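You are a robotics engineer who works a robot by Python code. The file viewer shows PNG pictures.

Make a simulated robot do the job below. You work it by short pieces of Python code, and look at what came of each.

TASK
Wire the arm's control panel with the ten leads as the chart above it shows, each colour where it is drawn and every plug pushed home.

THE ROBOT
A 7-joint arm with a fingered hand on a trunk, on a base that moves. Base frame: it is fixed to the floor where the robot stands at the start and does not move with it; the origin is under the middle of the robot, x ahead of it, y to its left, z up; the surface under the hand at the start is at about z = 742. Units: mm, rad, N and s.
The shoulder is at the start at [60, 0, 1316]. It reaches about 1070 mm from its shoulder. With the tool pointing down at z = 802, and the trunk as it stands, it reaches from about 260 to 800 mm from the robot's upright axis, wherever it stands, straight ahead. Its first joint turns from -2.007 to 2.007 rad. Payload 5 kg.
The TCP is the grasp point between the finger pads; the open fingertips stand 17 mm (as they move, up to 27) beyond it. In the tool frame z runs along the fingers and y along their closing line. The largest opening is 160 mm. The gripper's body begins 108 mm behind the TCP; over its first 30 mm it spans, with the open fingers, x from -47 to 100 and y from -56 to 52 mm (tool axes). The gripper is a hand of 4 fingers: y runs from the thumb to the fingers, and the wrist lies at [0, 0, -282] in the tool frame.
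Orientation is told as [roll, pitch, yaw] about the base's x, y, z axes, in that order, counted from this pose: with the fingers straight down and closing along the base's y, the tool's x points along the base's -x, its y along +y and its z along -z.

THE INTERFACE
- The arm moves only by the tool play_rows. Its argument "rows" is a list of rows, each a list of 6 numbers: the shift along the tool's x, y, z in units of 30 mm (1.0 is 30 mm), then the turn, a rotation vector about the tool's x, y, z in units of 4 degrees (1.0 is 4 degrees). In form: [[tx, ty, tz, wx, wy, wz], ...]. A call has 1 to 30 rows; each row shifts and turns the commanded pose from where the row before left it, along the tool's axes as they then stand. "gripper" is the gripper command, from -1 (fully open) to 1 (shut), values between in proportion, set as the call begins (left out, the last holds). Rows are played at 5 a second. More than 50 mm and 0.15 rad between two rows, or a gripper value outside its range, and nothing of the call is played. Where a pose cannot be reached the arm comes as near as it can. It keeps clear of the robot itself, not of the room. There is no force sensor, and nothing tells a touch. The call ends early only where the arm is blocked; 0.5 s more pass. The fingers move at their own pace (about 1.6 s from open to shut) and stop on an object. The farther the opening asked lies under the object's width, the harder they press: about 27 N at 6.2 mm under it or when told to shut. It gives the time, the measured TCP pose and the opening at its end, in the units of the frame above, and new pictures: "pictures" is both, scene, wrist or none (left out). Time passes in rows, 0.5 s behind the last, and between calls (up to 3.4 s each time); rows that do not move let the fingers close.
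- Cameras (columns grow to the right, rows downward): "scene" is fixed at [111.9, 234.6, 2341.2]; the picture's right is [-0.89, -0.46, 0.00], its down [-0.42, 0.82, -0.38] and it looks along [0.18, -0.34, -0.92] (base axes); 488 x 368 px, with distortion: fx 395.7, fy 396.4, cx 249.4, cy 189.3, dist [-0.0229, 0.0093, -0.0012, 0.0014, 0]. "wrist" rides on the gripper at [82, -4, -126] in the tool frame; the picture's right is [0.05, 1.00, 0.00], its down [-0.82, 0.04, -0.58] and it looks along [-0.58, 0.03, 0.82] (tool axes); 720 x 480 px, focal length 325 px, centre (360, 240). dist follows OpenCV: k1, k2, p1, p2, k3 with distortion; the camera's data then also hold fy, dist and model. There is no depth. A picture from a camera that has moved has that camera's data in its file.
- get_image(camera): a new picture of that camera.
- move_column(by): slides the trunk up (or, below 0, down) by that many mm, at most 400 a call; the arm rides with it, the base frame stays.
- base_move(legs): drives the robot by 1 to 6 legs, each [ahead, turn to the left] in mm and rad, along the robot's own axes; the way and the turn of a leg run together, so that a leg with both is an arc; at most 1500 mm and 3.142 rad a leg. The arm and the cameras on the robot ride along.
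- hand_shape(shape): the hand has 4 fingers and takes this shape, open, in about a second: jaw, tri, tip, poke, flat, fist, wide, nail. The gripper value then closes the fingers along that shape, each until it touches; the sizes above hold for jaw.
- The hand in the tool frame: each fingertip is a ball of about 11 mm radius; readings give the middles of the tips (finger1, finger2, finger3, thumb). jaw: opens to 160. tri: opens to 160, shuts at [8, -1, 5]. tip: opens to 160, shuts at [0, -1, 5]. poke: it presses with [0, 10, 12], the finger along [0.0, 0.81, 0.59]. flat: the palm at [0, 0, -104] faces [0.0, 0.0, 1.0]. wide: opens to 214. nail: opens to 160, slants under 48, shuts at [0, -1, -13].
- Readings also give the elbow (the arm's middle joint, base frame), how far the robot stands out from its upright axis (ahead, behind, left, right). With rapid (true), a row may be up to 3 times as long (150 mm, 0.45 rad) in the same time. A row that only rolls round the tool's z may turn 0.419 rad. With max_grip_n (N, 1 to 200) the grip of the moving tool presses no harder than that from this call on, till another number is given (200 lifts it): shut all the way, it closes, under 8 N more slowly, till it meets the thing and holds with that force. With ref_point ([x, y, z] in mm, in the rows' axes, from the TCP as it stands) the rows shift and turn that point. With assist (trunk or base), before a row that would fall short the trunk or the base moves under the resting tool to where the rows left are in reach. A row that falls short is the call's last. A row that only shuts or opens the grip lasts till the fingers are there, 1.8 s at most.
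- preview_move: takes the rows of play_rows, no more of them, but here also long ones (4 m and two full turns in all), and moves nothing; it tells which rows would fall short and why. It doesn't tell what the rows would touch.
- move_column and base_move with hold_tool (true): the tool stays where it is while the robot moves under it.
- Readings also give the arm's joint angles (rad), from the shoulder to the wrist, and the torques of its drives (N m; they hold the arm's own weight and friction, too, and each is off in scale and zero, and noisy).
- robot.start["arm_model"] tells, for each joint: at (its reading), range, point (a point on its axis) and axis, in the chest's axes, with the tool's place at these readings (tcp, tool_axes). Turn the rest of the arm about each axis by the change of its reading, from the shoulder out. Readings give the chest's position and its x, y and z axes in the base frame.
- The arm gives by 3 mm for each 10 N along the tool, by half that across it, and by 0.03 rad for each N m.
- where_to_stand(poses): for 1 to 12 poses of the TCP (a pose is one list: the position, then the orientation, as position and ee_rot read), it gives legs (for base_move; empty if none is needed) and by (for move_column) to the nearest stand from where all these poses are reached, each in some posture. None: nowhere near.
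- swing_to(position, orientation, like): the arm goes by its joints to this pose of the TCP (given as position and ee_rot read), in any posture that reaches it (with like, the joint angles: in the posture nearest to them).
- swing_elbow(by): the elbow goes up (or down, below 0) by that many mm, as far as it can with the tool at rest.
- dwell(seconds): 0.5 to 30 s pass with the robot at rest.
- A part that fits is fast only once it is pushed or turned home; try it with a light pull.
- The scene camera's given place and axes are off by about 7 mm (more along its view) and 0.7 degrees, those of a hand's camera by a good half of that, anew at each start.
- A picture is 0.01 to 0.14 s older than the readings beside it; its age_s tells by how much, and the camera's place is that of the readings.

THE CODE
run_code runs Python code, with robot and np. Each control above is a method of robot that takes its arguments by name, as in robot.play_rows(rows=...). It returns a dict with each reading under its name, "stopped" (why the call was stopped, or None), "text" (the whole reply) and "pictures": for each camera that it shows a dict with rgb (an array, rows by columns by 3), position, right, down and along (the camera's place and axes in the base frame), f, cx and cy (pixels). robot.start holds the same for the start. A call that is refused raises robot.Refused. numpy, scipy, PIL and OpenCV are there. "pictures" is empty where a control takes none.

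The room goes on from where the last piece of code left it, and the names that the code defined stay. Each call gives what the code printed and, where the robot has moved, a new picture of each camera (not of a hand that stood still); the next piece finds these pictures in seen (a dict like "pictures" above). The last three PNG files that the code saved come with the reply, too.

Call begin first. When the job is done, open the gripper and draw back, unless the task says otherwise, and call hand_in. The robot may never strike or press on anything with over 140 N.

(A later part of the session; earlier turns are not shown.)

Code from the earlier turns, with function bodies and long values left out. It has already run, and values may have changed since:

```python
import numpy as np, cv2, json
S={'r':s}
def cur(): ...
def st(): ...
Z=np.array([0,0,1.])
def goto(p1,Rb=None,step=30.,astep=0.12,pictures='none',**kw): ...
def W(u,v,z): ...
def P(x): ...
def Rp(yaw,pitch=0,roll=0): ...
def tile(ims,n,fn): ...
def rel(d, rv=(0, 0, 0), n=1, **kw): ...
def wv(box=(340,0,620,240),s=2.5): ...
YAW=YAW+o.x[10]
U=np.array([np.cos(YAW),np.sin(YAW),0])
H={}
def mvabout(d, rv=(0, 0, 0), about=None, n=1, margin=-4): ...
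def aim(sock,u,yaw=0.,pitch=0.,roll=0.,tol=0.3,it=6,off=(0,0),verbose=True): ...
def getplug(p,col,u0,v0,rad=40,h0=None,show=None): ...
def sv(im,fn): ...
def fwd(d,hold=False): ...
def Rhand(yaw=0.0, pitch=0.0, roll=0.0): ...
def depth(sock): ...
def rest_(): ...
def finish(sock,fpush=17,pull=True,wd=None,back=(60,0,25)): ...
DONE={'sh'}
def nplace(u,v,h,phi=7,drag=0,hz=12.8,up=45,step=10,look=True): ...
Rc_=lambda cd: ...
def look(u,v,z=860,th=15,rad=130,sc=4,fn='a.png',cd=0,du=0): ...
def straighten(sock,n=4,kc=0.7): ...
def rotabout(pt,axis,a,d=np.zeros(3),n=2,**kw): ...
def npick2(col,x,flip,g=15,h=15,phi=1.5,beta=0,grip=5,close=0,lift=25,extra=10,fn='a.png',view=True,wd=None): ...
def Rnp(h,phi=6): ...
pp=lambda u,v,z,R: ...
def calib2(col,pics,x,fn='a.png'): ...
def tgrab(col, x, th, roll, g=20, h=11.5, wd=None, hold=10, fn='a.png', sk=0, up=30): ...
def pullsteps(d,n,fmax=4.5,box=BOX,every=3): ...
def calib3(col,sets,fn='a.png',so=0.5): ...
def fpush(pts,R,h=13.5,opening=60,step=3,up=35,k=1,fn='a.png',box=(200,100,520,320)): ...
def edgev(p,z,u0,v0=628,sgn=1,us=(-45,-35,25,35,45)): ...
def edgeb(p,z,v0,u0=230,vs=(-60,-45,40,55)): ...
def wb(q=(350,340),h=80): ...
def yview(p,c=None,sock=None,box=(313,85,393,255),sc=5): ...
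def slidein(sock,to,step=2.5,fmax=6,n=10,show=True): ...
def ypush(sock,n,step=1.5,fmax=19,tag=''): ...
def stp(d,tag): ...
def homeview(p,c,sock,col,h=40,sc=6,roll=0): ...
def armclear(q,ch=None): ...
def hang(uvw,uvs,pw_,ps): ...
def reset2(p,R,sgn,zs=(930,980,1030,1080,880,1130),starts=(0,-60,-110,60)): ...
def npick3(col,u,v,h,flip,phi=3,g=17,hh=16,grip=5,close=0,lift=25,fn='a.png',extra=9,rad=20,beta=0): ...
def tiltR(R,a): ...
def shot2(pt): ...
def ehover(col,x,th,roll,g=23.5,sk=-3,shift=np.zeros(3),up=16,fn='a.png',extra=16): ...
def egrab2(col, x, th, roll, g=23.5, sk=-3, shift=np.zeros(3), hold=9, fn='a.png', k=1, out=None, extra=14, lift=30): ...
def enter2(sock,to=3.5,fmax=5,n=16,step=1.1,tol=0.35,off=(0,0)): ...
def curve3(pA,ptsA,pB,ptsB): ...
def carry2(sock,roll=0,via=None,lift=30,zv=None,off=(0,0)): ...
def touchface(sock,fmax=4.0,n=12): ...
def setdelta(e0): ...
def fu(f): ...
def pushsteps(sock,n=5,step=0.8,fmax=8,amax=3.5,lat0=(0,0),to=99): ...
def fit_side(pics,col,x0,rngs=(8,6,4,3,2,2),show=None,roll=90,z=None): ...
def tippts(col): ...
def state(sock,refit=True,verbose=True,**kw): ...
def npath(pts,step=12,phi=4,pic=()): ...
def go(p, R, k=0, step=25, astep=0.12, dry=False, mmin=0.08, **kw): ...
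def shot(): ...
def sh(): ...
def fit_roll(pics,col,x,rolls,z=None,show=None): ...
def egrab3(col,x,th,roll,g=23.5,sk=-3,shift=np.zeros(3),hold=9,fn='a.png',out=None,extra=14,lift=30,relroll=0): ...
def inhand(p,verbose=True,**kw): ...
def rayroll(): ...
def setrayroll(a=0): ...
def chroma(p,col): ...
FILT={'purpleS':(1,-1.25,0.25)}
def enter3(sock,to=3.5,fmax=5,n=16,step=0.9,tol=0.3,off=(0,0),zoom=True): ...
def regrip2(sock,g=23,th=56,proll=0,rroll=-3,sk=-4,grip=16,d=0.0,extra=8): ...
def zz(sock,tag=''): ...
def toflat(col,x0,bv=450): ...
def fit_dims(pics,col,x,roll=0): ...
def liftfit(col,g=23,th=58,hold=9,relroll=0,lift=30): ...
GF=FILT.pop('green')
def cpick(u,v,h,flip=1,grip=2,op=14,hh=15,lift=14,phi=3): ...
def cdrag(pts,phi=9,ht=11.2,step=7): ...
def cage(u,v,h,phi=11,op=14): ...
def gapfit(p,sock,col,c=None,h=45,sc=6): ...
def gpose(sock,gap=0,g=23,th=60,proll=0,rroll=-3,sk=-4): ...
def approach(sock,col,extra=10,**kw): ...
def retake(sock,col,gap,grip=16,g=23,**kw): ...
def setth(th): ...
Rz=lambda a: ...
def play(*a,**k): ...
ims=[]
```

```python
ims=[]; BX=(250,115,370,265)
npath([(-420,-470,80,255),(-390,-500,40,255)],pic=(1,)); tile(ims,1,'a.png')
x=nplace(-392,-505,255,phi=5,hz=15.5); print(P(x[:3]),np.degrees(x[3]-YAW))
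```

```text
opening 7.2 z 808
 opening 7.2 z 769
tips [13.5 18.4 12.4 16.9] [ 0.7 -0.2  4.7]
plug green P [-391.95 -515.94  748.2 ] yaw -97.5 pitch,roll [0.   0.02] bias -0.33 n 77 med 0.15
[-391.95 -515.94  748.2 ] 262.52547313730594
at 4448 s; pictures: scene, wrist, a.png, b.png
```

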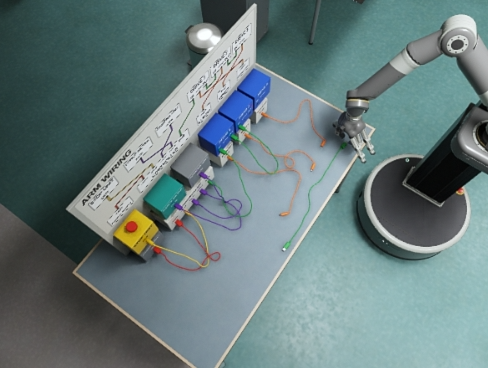

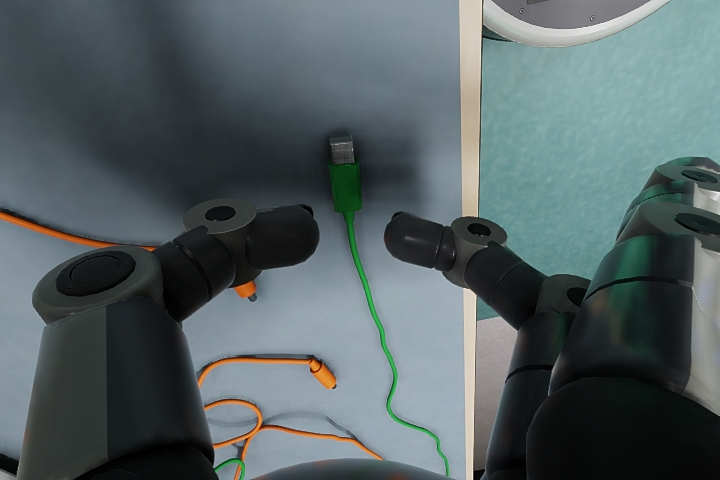

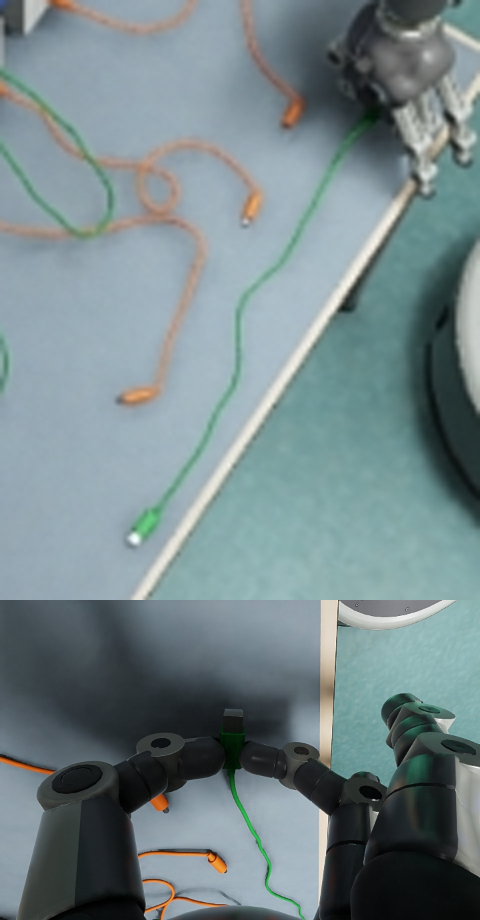

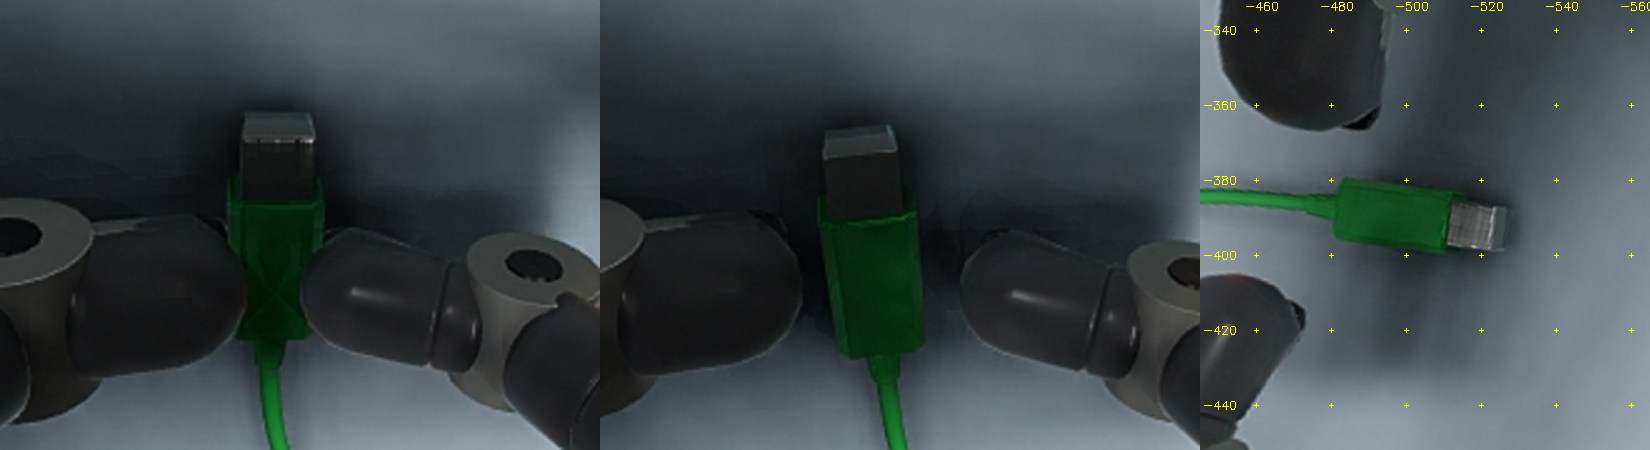

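```python
goto(cur()[0]+Z*100,cur()[1]); go(W(-400,-420,900),Rc_(130)); fwd(330)
go(W(-430,20,880),Rc_(85)); p=look(-435,40,z=850,th=3,rad=70,sc=6,cd=85); x=getplug(p,'green',-435,45,30,85)
y=fit_dims([p],'green',x,0)
```

```text
base [-857.44 -400.21] 89.1 None []
plug green P [-428.99   52.96  748.2 ] yaw 85.8 pitch,roll [ 0.   -0.01] bias -0.48 n 46 med 0.05
[-429.3   48.2  748.3] 85.8 [-0. -1.] [15.6 12.  22.8] 54 0.05
at 4459 s; pictures: scene, wrist, a.png
```

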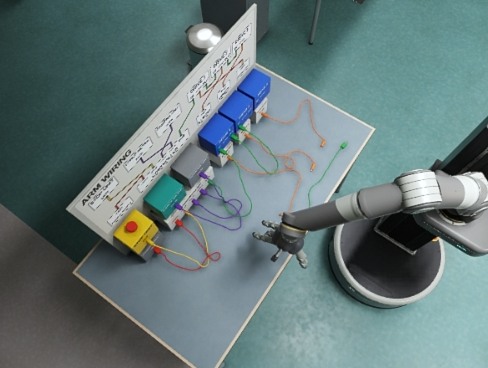

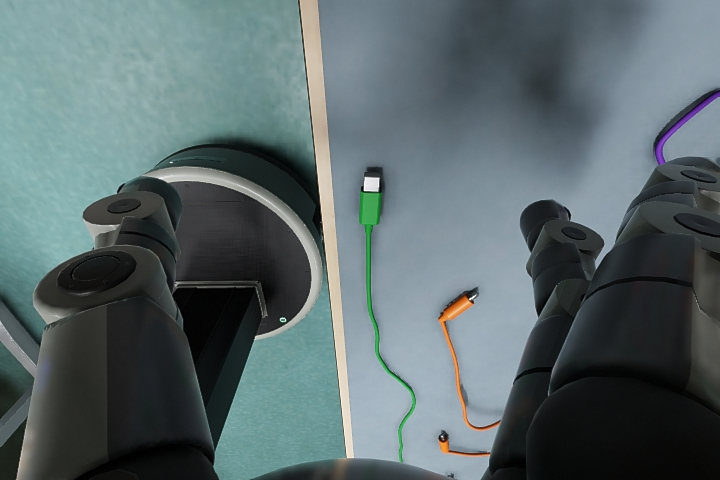

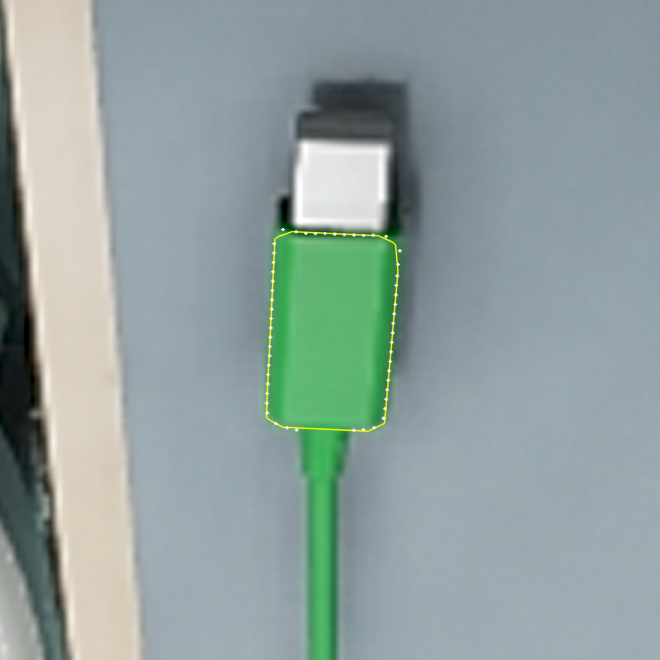

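```python
x=npick3('green',-429,53,86,1,hh=16,g=17)
npath([(-459,42,30,100)])
x=nplace(-460,45,95,phi=7,hz=15.5); print(P(x[:3]),np.degrees(x[3]-YAW))
```

```text
plug green P [-428.1   53.1  748.2] yaw 85.7 pitch,roll [ 0.01 -0.  ] bias -0.49 n 71 med 0.09
plug green P [-428.21   53.62  748.2 ] yaw 85.9 pitch,roll [0.02 0.02] bias -0.49 n 82 med 0.13
down [21.9 16.3 24.8 16.4] [ 0.6  0.1 -2.9]
held 7.8 [[30.2, 99.9, 1.4], [0.2, 13.1, -12.0], [-29.8, 101.4, 1.9], [-0.6, -18.5, -14.8]]
 opening 7.8 z 759
tips [15.5 18.  15.1 16.9] [-1.4 -0.5  6.2]
plug green P [-464.9    60.85  748.2 ] yaw 94.3 pitch,roll [-0.02 -0.02] bias -0.71 n 73 med 0.13
[-464.9    60.85  748.2 ] 94.25077537271261
at 4479 s; pictures: scene, wrist, a.png, b.png
```

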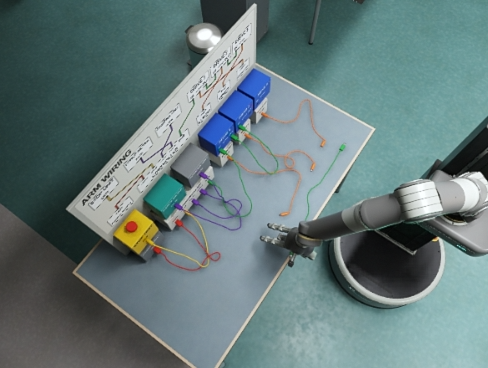

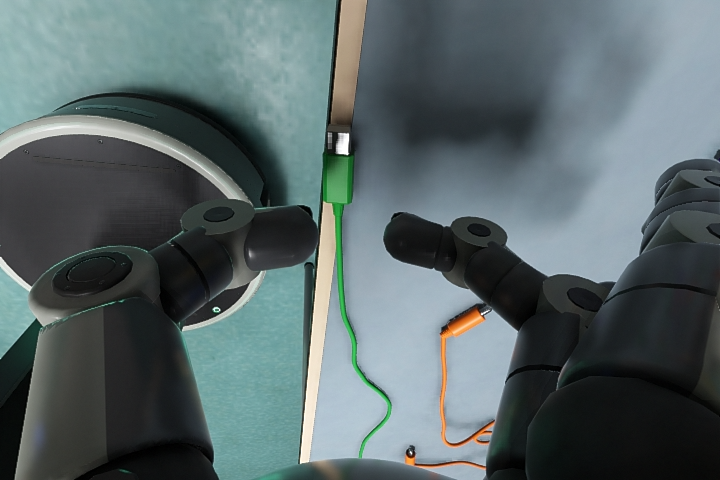

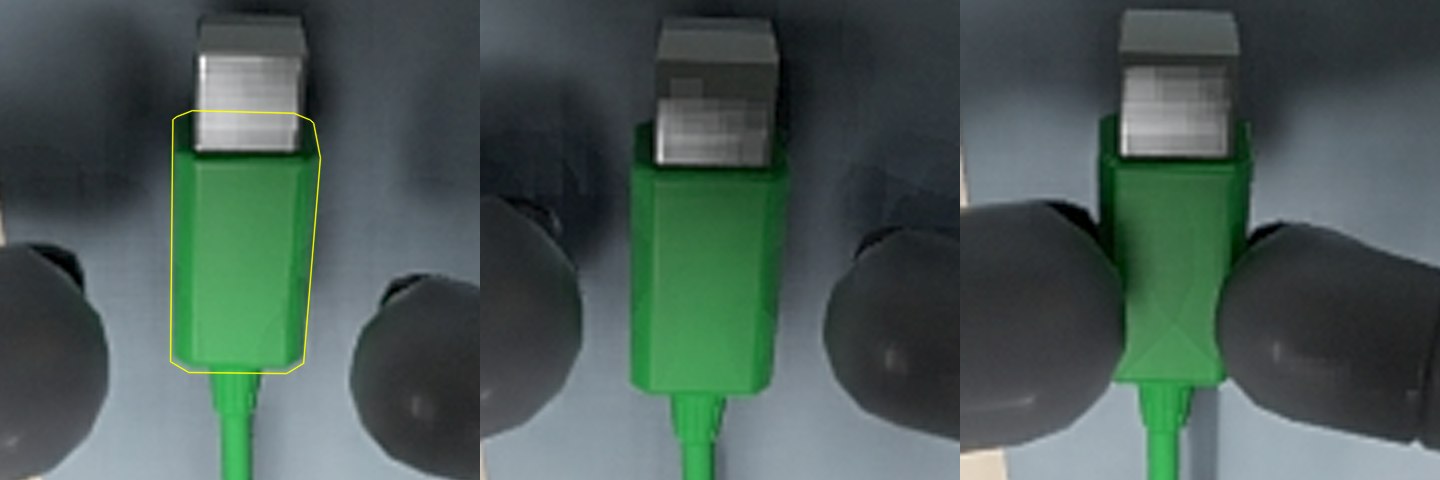

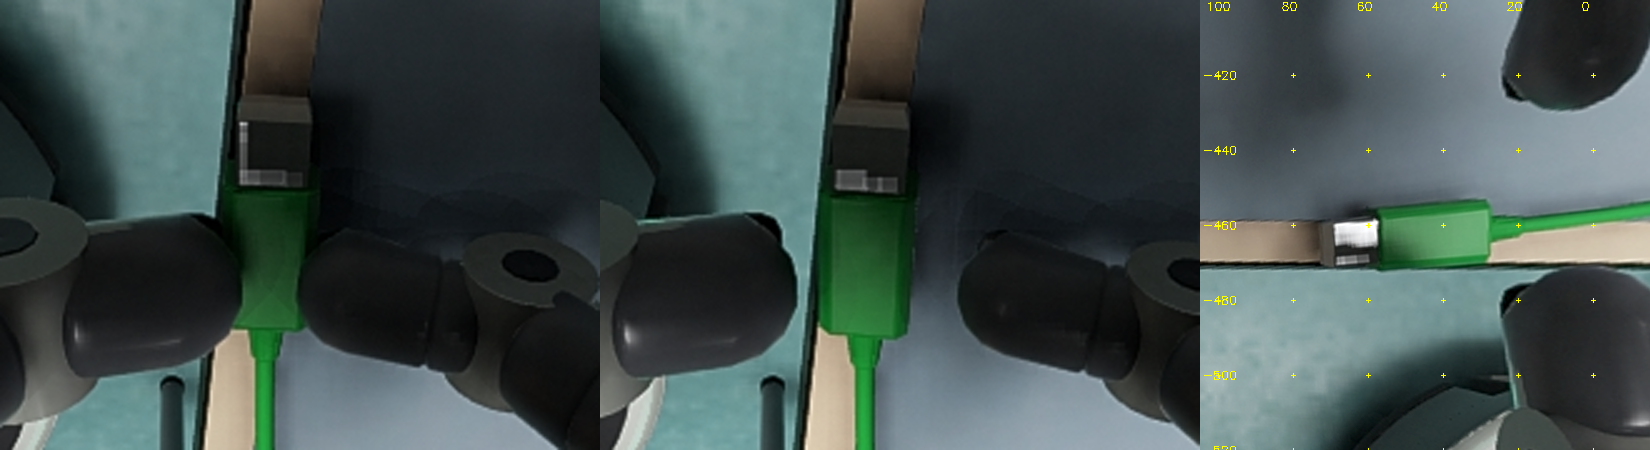

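```python
x,de=toflat('green',x.copy()); import shutil; shutil.copy('a.png','b.png')
H['kw']={}; x[:3]+=Rp(x[3])[:,0]*1.0; x[3]-=np.radians(1.5)
try: egrab2('green',x,58,-12,g=25,sk=-2,shift=-U*max(0,de-6.5),extra=14,hold=9)
except RuntimeError as e: print(e)
```

```text
swung 930 (np.float64(126.0), array([-465.,   -5.,  891.]), array([-331.,   46.,  930.]))
pos [131.6, -186.0, 930.1] rot [0.443, 0.978, -1.314] open 159.8 q [1.216, 0.614, 0.012, 2.299, -0.934, -1.105, 1.838] t 4485.1
plug green P [-463.94   59.48  748.2 ] yaw 95.6 pitch,roll [ 0.   -0.01] bias -1.53 n 62 med 0.07
plug green P [-463.58   59.38  748.2 ] yaw 95.8 pitch,roll [ 0.02 -0.02] bias -1.38 n 74 med 0.08
edge [-469.3 -469.2 -469.1 -469.2 -469.3] axis at pinch [-461.2   36.   748.2] from edge 8.0
tips [71.  13.4 22.9  1.5] [ 0.6  0.7 -1.2] drop 1.7
8.9 [0.1, 16.9, 6.7] [0.2, -17.7, 4.5] [11.4  4.2] [ 1.7 -1.   2.2]
bad pinch
at 4499 s; pictures: scene, wrist, b.png, a.png
```

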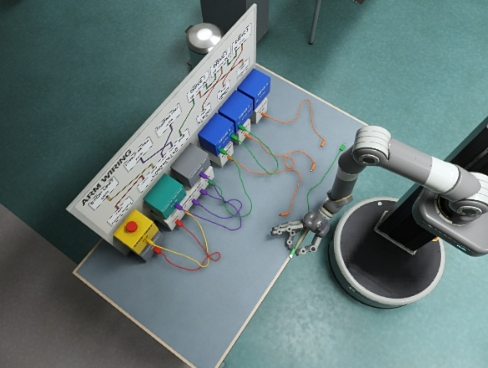

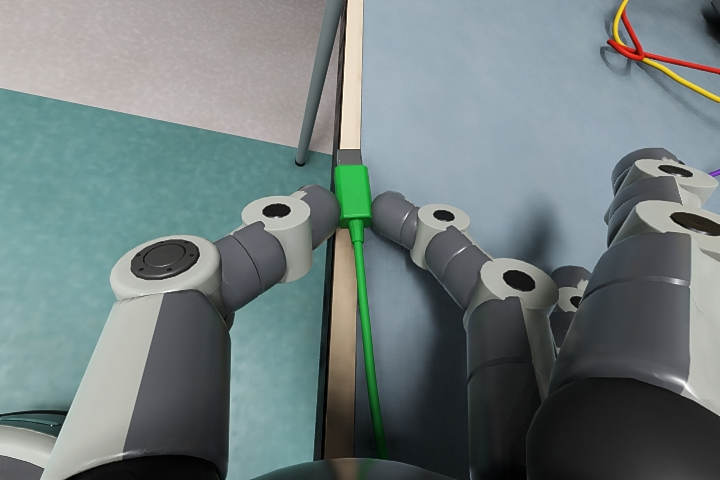

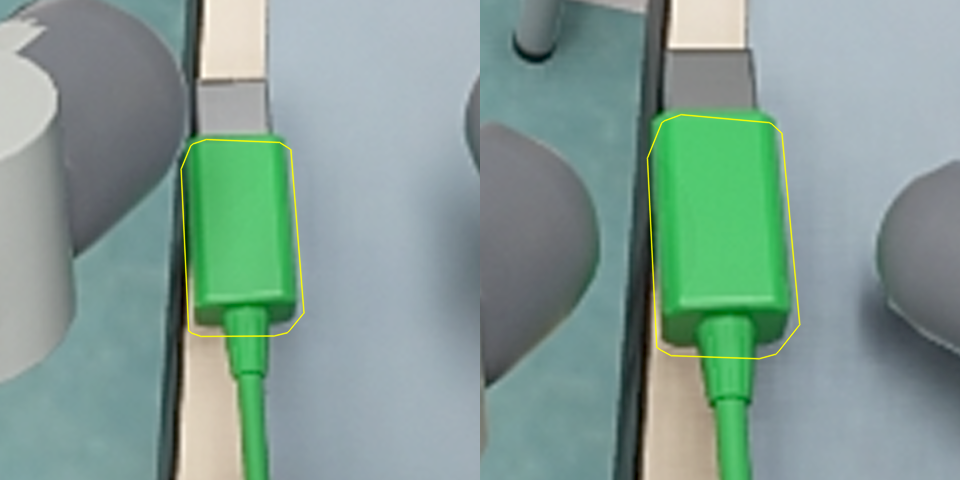

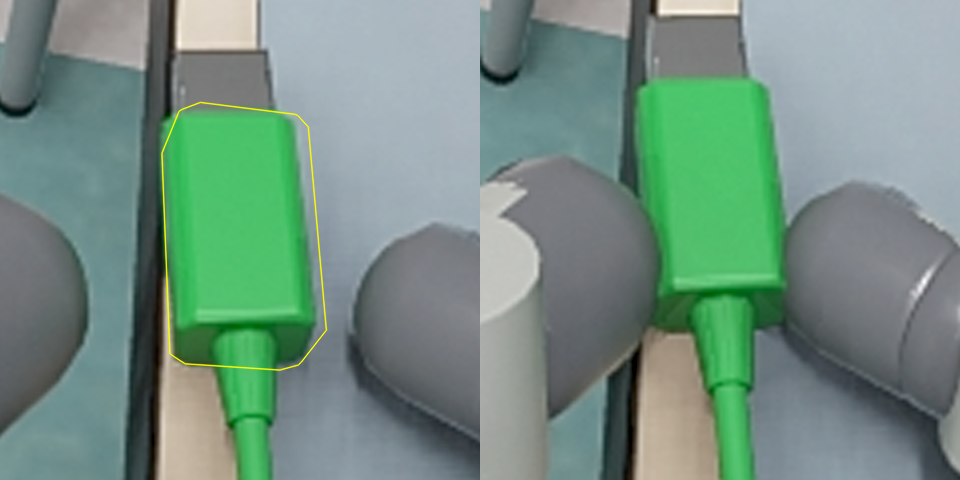

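```python
liftfit('green',g=24); shutil.copy('a.png','c.png')
FILT['green']=GF; ims=[]; BX=(225,90,345,240)
rel(Z*50+U*25,n=6)
go(W(-395,-60,900),Rhand(yaw=65),step=15,astep=0.08); fwd(-190,hold=True)
go(W(-330,-230,970),Rhand(yaw=25),step=15,astep=0.08); ims.append(shot())
im=carry2('d2o',via=[],zv=960,off=(0,9),lift=5); ims.append(shot()); tile(ims,2,'b.png')
H['kw']=dict(sa=(0.06,0.004,0.1)); im=touchface('d2o',fmax=3); sv(im,'a.png'); print(S['r']['opening'],S['r']['fingertips'])
```

```text
8.3 [[29.6, 106.2, -1.6], [0.2, 16.6, 7.0], [-30.1, 107.8, -2.1], [-0.2, -17.5, 3.9]]
8.3 [[30.0, 106.2, -0.8], [0.2, 16.6, 7.0], [-29.3, 104.5, -1.3], [-0.2, -17.5, 3.9]]
[(0.13, np.float64(23.8)), (0.13, np.float64(24.0)), (0.14, np.float64(23.8)), (0.14, np.float64(24.0))]
   in hand: g 24.2 d 2.1 th 59.3 skew -6.5 y -1.1 [140, 82, -0.4, 0.15]
base [-859.8 -595.4] 89.2 None []
   in hand: g 24.2 d 2.2 th 57.5 skew -6.0 y -1.3 [144, 83, -0.34, 0.14]
pos [484.0, -584.7, 926.2] rot [0.006, 1.005, 2.905] open 8.7 q [0.977, 0.93, -0.243, 1.548, 1.175, -0.44, 1.124] t 4521.1
tip [-23.57  -1.6   10.42] roll,up,left [-0.7  1.3 -0.7] idle -48.6 k 66 | g 24.0 d 2.2 th 56.3 skew -5.5 y -1.0 [142, 85, -0.23, 0.29]
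tip [-4.39  0.65  7.43] roll,up,left [ 0.7 -2.7  0.7] idle -27.1 k 60 | g 24.1 d 1.8 th 58.9 skew -6.0 y -1.1 [141, 84, -0.15, 0.2]
tip [-5.58  0.53  8.38] roll,up,left [ 0.7 -1.1 -0.1] idle -30.9 k 60 | g 24.0 d 1.4 th 59.9 skew -6.0 y -1.1 [140, 83, -0.1, 0.16]
 dep 1.9 e [-4.   0.2  8.2] ang [ 0.6 -1.1 -0.2] idle -29 F [ 2.1  0.6 -1.2] | g 24.1 d 1.5 th 59.9 skew -6.0 y -1.0 [141,  0.21
 dep 3.5 e [-2.8  0.1  8.8] ang [ 0.6 -1.1 -0.2] idle -28 F [-1.1 -0.4  0.4] | g 24.1 d 1.5 th 59.9 skew -6.0 y -1.0 [141,  0.21
 dep 4.3 e [-1.9 -0.1  8.7] ang [ 1.2 -1.1 -0.3] idle -27 F [ 0.5  0.1 -1.2] | g 24.0 d 1.5 th 59.9 skew -5.8 y -1.0 [140,  0.19
 dep 4.1 e [-1.7  0.1  8.2] ang [ 0.7 -1.1 -0.4] idle -27 F [-2.1  0.2 -0.8] | g 23.8 d 1.5 th 59.9 skew -5.7 y -0.8 [140,  0.2
 dep 4.5 e [-1.7  0.   8.7] ang [ 0.7 -1.2 -0.3] idle -22 F [-4.2 -0.2  0.1] | g 23.6 d 1.8 th 59.9 skew -5.9 y -0.7 [135,  0.19
9.0 [[29.4, 95.2, 4.2], [0.2, 16.6, 7.0], [-29.8, 95.9, 3.6], [0.3, -17.0, 3.7]]
at 4526 s; pictures: scene, wrist, c.png, b.png, a.png
```

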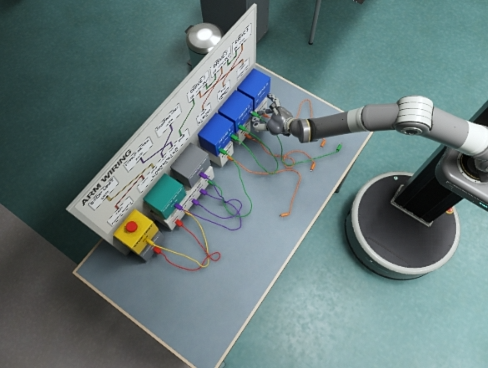

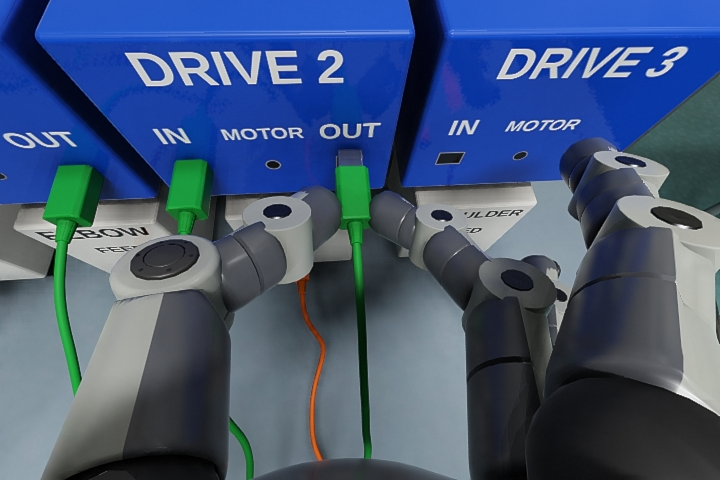

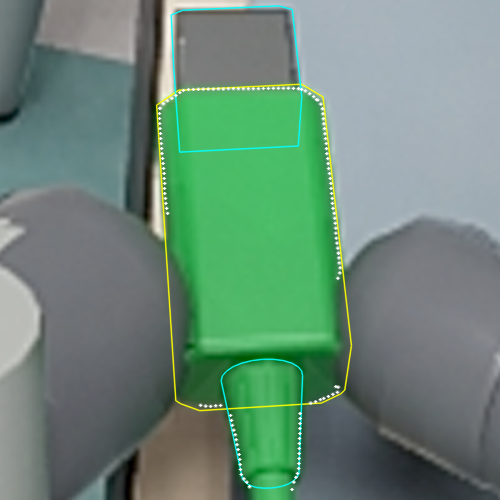

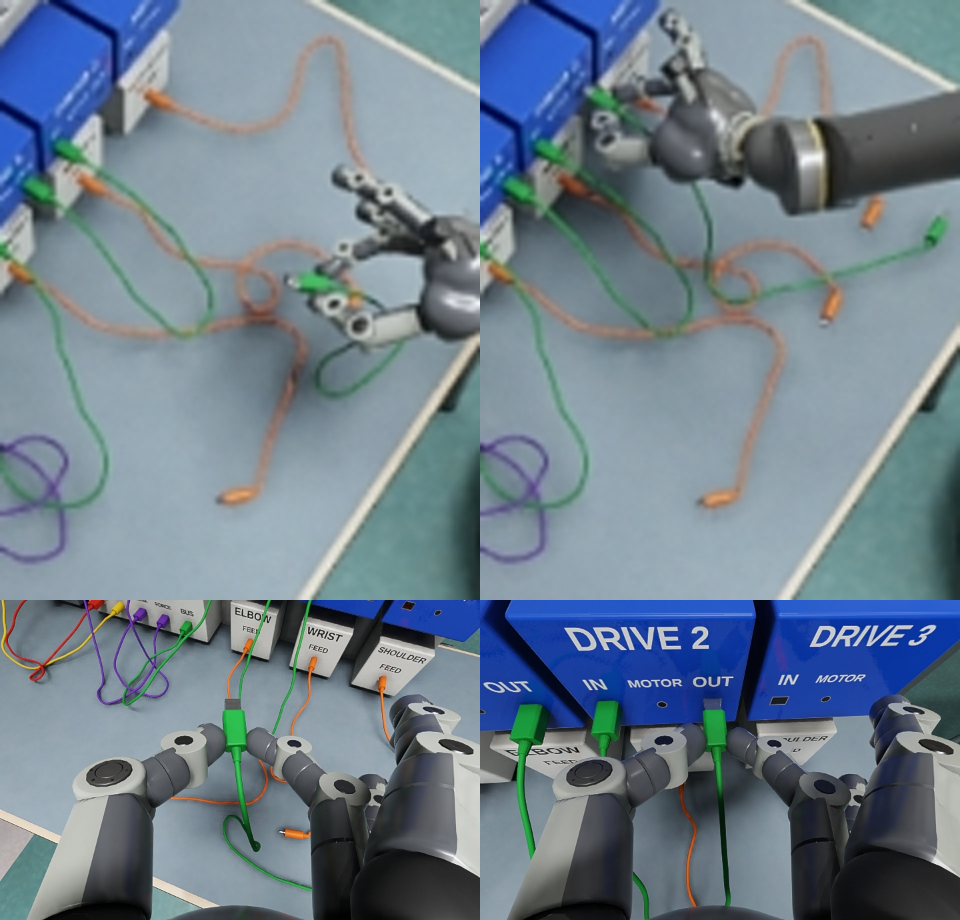

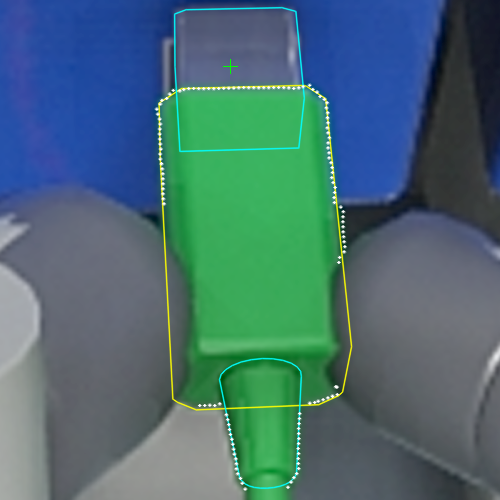

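```python
setdelta(-1.7); mvabout([-7,0,0],margin=-3); im=aim('d2o',-3.5); sv(im,'b.png')
print(enter3('d2o',to=5.5,fmax=7,n=20)); print(S['r']['opening'],S['r']['fingertips'])
```

```text
along ray 2.8 -> g 25.4 d 3.9
tip [-4.44 -0.52  6.79] roll,up,left [ 1.1 -1.   0.1] idle -26.3 k 59 | g 25.5 d 3.9 th 59.9 skew -6.2 y -0.7 [135, 81, 0.24, 0.16]
tip [-3.61  0.62 -1.14] roll,up,left [ 1.8 -1.   1.2] idle -30.2 k 60 | g 25.4 d 3.9 th 59.9 skew -7.4 y -0.7 [138, 79, 0.25, 0.23]
tip [-3.96  0.27 -0.14] roll,up,left [0.8 0.1 0.1] idle -33.5 k 59 | g 25.4 d 3.9 th 59.8 skew -7.3 y -0.8 [138, 80, 0.29, 0.26]
 dep -2.8 e [-2.9  0.3  0.2] ang [1.  0.2 0.1] idle -33 F [ 0.2  0.5 -0.5] | g 25.4 d 3.9 th 59.8 skew -7.5 y -0.8 [138,  0.28
 dep -2.2 e [-2.3 -0.2  0.2] ang [1.1 0.2 0.1] idle -32 F [ 1.1  0.4 -1.3] | g 25.4 d 3.9 th 59.8 skew -7.5 y -0.8 [138,  0.26
 dep -1.2 e [-1.1  0.5 -0.2] ang [0.9 0.2 0.1] idle -31 F [ 1.4  0.2 -0.8] | g 25.4 d 3.9 th 59.8 skew -7.5 y -0.8 [141,  0.27
 dep -0.8 e [-0.7 -0.3  0. ] ang [-0.2  0.2 -1.3] idle -31 F [-0.8 -0.2  0.2] | g 25.7 d 3.9 th 59.8 skew -6.1 y -1.1 [138,  0.19
 dep -0.5 e [-0.6 -0.3  0.2] ang [-0.5  0.2 -1.3] idle -31 F [ 1.6  0.7 -1. ] | g 25.7 d 3.9 th 59.8 skew -6.1 y -1.1 [138,  0.21
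 dep -0.0 e [-0.3 -0.2  0.5] ang [-0.8  0.3 -1.3] idle -30 F [-0.6 -0.1  0.1] | g 25.7 d 3.9 th 59.8 skew -6.1 y -1.1 [138,  0.18
 dep 1.1 e [1.1 0.  0. ] ang [-0.7  0.3 -1.4] idle -29 F [ 2.1  0.8 -1.8] | g 25.6 d 3.9 th 59.7 skew -6.0 y -1.1 [139,  0.19
 dep 0.9 e [ 0.9 -0.2  0.1] ang [-0.8  0.3 -1.3] idle -29 F [ 1.7  0.5 -1.3] | g 25.6 d 3.9 th 59.7 skew -6.1 y -1.1 [138,  0.18
 dep 1.4 e [ 1.4  0.  -0.1] ang [-0.4  0.3 -1.2] idle -28 F [ 2.1  0.9 -2.3] | g 25.0 d 3.9 th 59.7 skew -6.1 y -1.2 [133,  0.17
 dep 1.9 e [ 2.2 -0.2 -0.4] ang [-0.3  0.3 -1.5] idle -27 F [ 0.1  0.6 -1.7] | g 25.0 d 3.9 th 59.7 skew -5.9 y -1.3 [134,  0.19
 dep 2.4 e [ 2.7 -0.3 -0.3] ang [-0.7  0.3 -1.3] idle -26 F [ 0.4  0.9 -2.2] | g 24.6 d 3.9 th 59.7 skew -6.1 y -1.0 [134,  0.18
 dep 2.8 e [ 3.2 -0.3 -0.5] ang [-0.9  0.3 -1.4] idle -22 F [-1.6  0.8 -1.7] | g 24.3 d 3.9 th 59.7 skew -6.0 y -1.0 [132,  0.15
 dep 3.4 e [ 3.4 -0.3  0. ] ang [-0.7  0.3 -1.3] idle -20 F [-4.   0.2 -0.6] | g 24.1 d 3.9 th 59.7 skew -6.1 y -1.0 [131,  0.16
 dep 4.8 e [ 5.1 -0.3 -0.3] ang [-0.3  0.4 -1.9] idle -19 F [-1.7  0.3 -1.2] | g 24.3 d 3.9 th 59.7 skew -5.5 y -1.0 [132,  0.15
 dep 5.0 e [ 5.3 -0.3 -0.3] ang [-0.2  0.4 -1.9] idle -19 F [-2.4  0.2 -1.2] | g 24.3 d 3.9 th 59.6 skew -5.5 y -1.0 [132,  0.17
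 dep 6.1 e [ 6.3 -0.3 -0.2] ang [-0.7  0.4 -1.4] idle -18 F [-1.3  0.7 -2. ] | g 24.1 d 3.9 th 59.6 skew -6.0 y -1.1 [132,  0.16
6.103064681542688
8.6 [[29.5, 95.1, 4.6], [0.0, 16.0, 7.0], [-30.0, 94.2, 3.9], [-0.2, -17.5, 4.5]]
at 4536 s; pictures: scene, wrist, b.png, a.png
```

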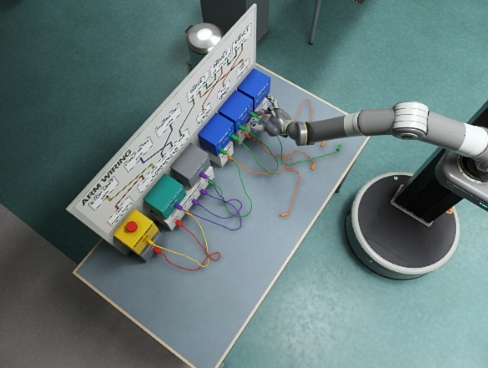

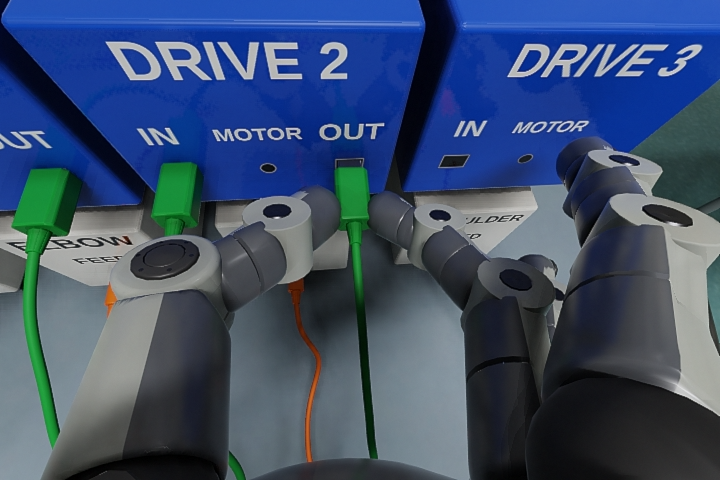

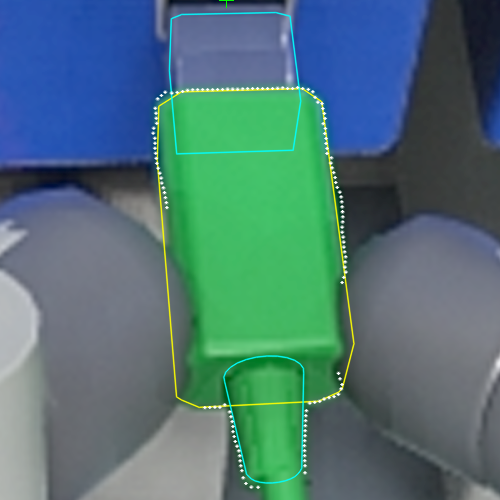

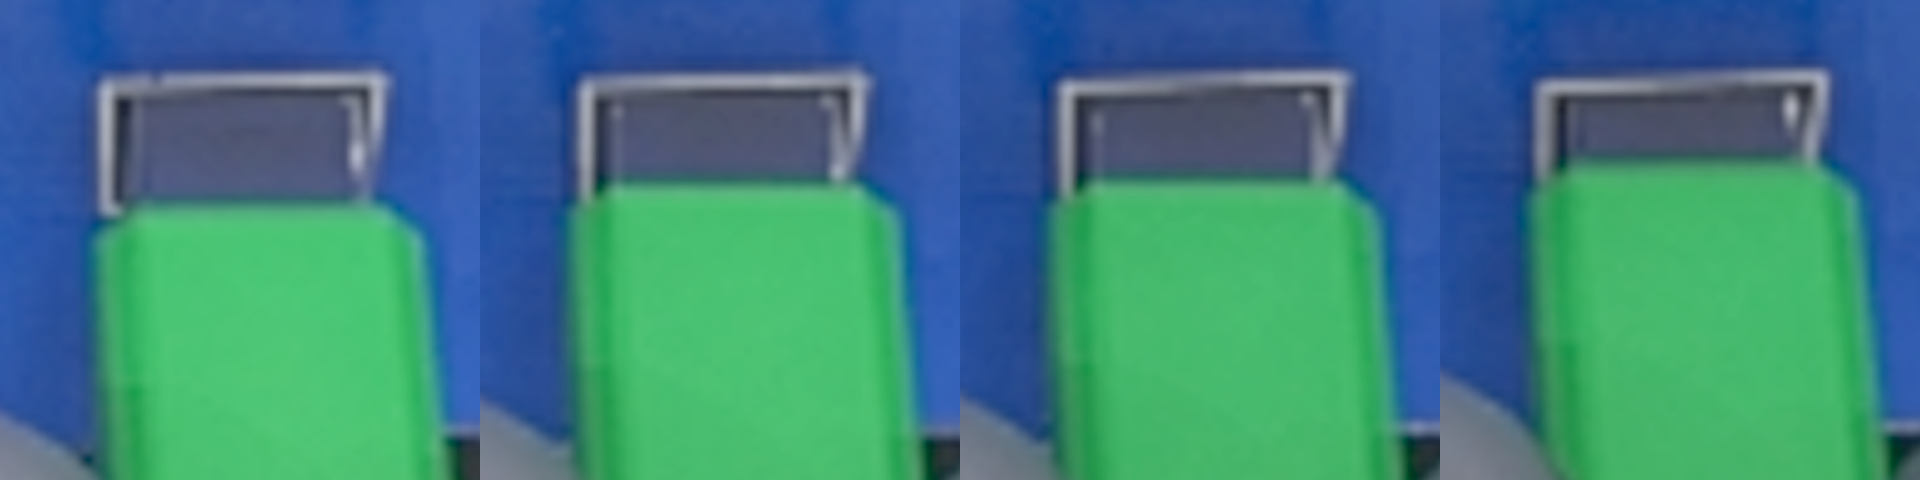

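```python
H['kw']={}
regrip2('d2o',g=24,th=60,proll=0,rroll=-3,sk=-4,grip=16,extra=8); straighten('d2o'); pushsteps('d2o',n=16,step=1.3,fmax=20,to=12.0)
if depth('d2o')>11.8:
    finish('d2o',fpush=17,wd=13,back=(40,0,35)); DONE.add('d2o'); FILT.pop('green'); sv(wv((0,0,720,480),1.5),'b.png')
    goto(cur()[0]-U*130+Z*20,cur()[1],20); fwd(-140)
    reset2(W(-330,-420,980),Rc_(0),+1); p=look(-300,-420,z=930,th=8,rad=180,sc=2.8,cd=0,fn='c.png')
```

```text
depth after easing 6.3
regrip o 9.8 dep 6.2 e [ 5.8 -0.2  0.9] ang [-1.6  1.8 -2.2] idle -16 F [ 2.1  0.2 -0.9] | g 23.6 d 0.0 th 57.8 skew -4.6 y -0.3 [136,  0.22
str dep 6.2 e [ 5.6 -0.2  1.3] ang [-1.8  1.9 -1.1] idle -15 F [ 2.9  1.7 -2.1] | g 23.5 d 0.0 th 57.6 skew -5.7 y -0.5 [136,  0.2
str dep 6.1 e [ 5.7 -0.2  0.6] ang [-1.9  0.4 -0.5] idle -15 F [ 1.8  2.6 -1.6] | g 23.6 d 0.0 th 59.0 skew -6.3 y -0.5 [134,  0.25
fu -3.0 o 9.9 dep 6.3 e [ 5.7 -0.2  1.1] ang [-1.9  0.9  0.1] idle -14 F [-1.9  2.2 -0.9] | g 23.6 d 0.0 th 58.5 skew -6.8 y -0.5 [134,  0.24
fu -4.6 o 10.1 dep 6.4 e [ 5.8 -0.3  1.1] ang [-2.   1.4  0.1] idle -14 F [-1.2  2.6 -2.8] | g 23.1 d 0.1 th 57.9 skew -6.8 y -0.4 [135,  0.23
fu -6.1 o 10.2 dep 6.6 e [ 6.  -0.3  1.1] ang [-2.1  1.1 -0.2] idle -14 F [-4.4  1.8 -1.4] | g 23.1 d 0.1 th 58.2 skew -6.5 y -0.3 [133,  0.18
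fu -8.2 o 10.2 dep 7.1 e [ 6.6 -0.4  0.8] ang [-1.8  0.  -0.8] idle -13 F [-5.6  2.  -2.2] | g 23.1 d 0.1 th 59.3 skew -6.1 y -0.2 [133,  0.25
fu -9.3 o 10.4 dep 7.5 e [ 6.8 -0.3  1.2] ang [-1.9  0.7 -0.5] idle -13 F [-5.6  1.7 -3.1] | g 22.9 d 0.1 th 58.6 skew -6.3 y -0.2 [133,  0.2
fu -12.1 o 10.0 dep 7.9 e [ 7.4 -0.3  0.7] ang [-2.3 -0.  -0.6] idle -12 F [-9.5  1.8 -2.2] | g 22.8 d 0.1 th 59.2 skew -6.3 y -0.1 [133,  0.23
fu -11.2 o 10.0 dep 10.0 e [ 9.2 -0.2  1.4] ang [-2.8  1.2 -0.4] idle -10 F [-9.9  0.9 -1.1] | g 22.6 d 0.1 th 58.0 skew -6.4 y -0.0 [134,  0.27
fu -10.1 o 10.0 dep 10.4 e [10.4 -0.4 -0. ] ang [-2.7 -0.9 -0.4] idle -9 F [-8.3  1.9 -1.5] | g 22.6 d 0.1 th 60.2 skew -6.6 y -0.0 [132,  0.25
fu -10.3 o 10.0 dep 12.3 e [11.7 -0.4  1.2] ang [-2.7  1.1 -0.3] idle -7 F [-5.9  2.5 -3.7] | g 22.7 d 0.1 th 58.1 skew -6.5 y -0.0 [134,  0.26
push dep 12.5 e [12.  -0.4  1. ] ang [-2.9  1.2 -0.2] idle -7 F [-9.5  2.  -3.6] | g 22.7 d 0.1 th 57.9 skew -6.6 y -0.0 [133,  0.25
push dep 12.7 e [12.1 -0.4  1.3] ang [-2.4  1.8 -0.2] idle -7 F [-12.8   0.6  -3.4] | g 22.5 d 0.1 th 57.3 skew -6.5 y 0.0 [133, 8 0.23
push dep 12.8 e [12.2 -0.3  1.4] ang [-2.6  2.2 -0.2] idle -7 F [-12.1   1.4  -4.7] | g 22.1 d 0.1 th 56.8 skew -6.5 y 0.2 [134, 8 0.27
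push dep 12.4 e [11.9 -0.4  1.1] ang [-4.   1.1 -0.4] idle -6 F [-17.9   1.2  -2.4] | g 22.3 d 0.1 th 57.9 skew -6.5 y 0.4 [136, 8 0.31
ease dep 12.7 e [12.1 -0.4  1.2] ang [-3.9  1.3 -0.2] idle -7 F [ 1.6  2.7 -5.5] | g 23.0 d 0.1 th 57.9 skew -6.7 y -0.0 [137,  0.28
pull dep 12.8 e [11.9 -0.3  1.7] ang [-3.3  1.5  0.2] idle -8 F [-0.7  2.4 -3.6] | g 23.2 d 0.1 th 57.7 skew -6.9 y -0.3 [136,  0.26
pull dep 12.8 e [11.7 -0.2  1.7] ang [-3.4  0.6  0.3] idle -8 F [ 5.1  3.4 -4.6] | g 23.3 d 0.1 th 58.8 skew -7.1 y -0.5 [136,  0.23
re dep 12.5 e [11.7 -0.3  1.2] ang [-3.7 -0.3  0.1] idle -8 F [-4.1  2.4 -2.9] | g 23.1 d 0.1 th 59.6 skew -7.0 y -0.4 [134,  0.25
re dep 12.7 e [11.8 -0.2  1.5] ang [-3.3  0.8  0.1] idle -7 F [-10.1   1.3  -2.5] | g 22.6 d 0.1 th 58.4 skew -6.9 y -0.1 [135,  0.29
ease dep 12.7 e [11.9 -0.3  1.4] ang [-3.2  0.9 -0.1] idle -7 F [-2.7  2.5 -3.8] | g 22.8 d 0.1 th 58.3 skew -6.7 y -0.1 [135,  0.23
home depth 12.4 under pull 12.776236994143899
base [-862.39 -728.48] 89.2 None []
swung 930 (np.float64(136.0), array([-330., -453.,  913.]), array([-206., -328.,  982.]))
pos [205.6, -653.0, 928.9] rot [0.032, -0.001, 3.01] open 24.4 q [1.059, 0.654, -0.054, 1.623, -0.269, 1.028, 1.745] t 4564.1
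at 4566 s; pictures: scene, wrist, a.png, b.png, c.png
```

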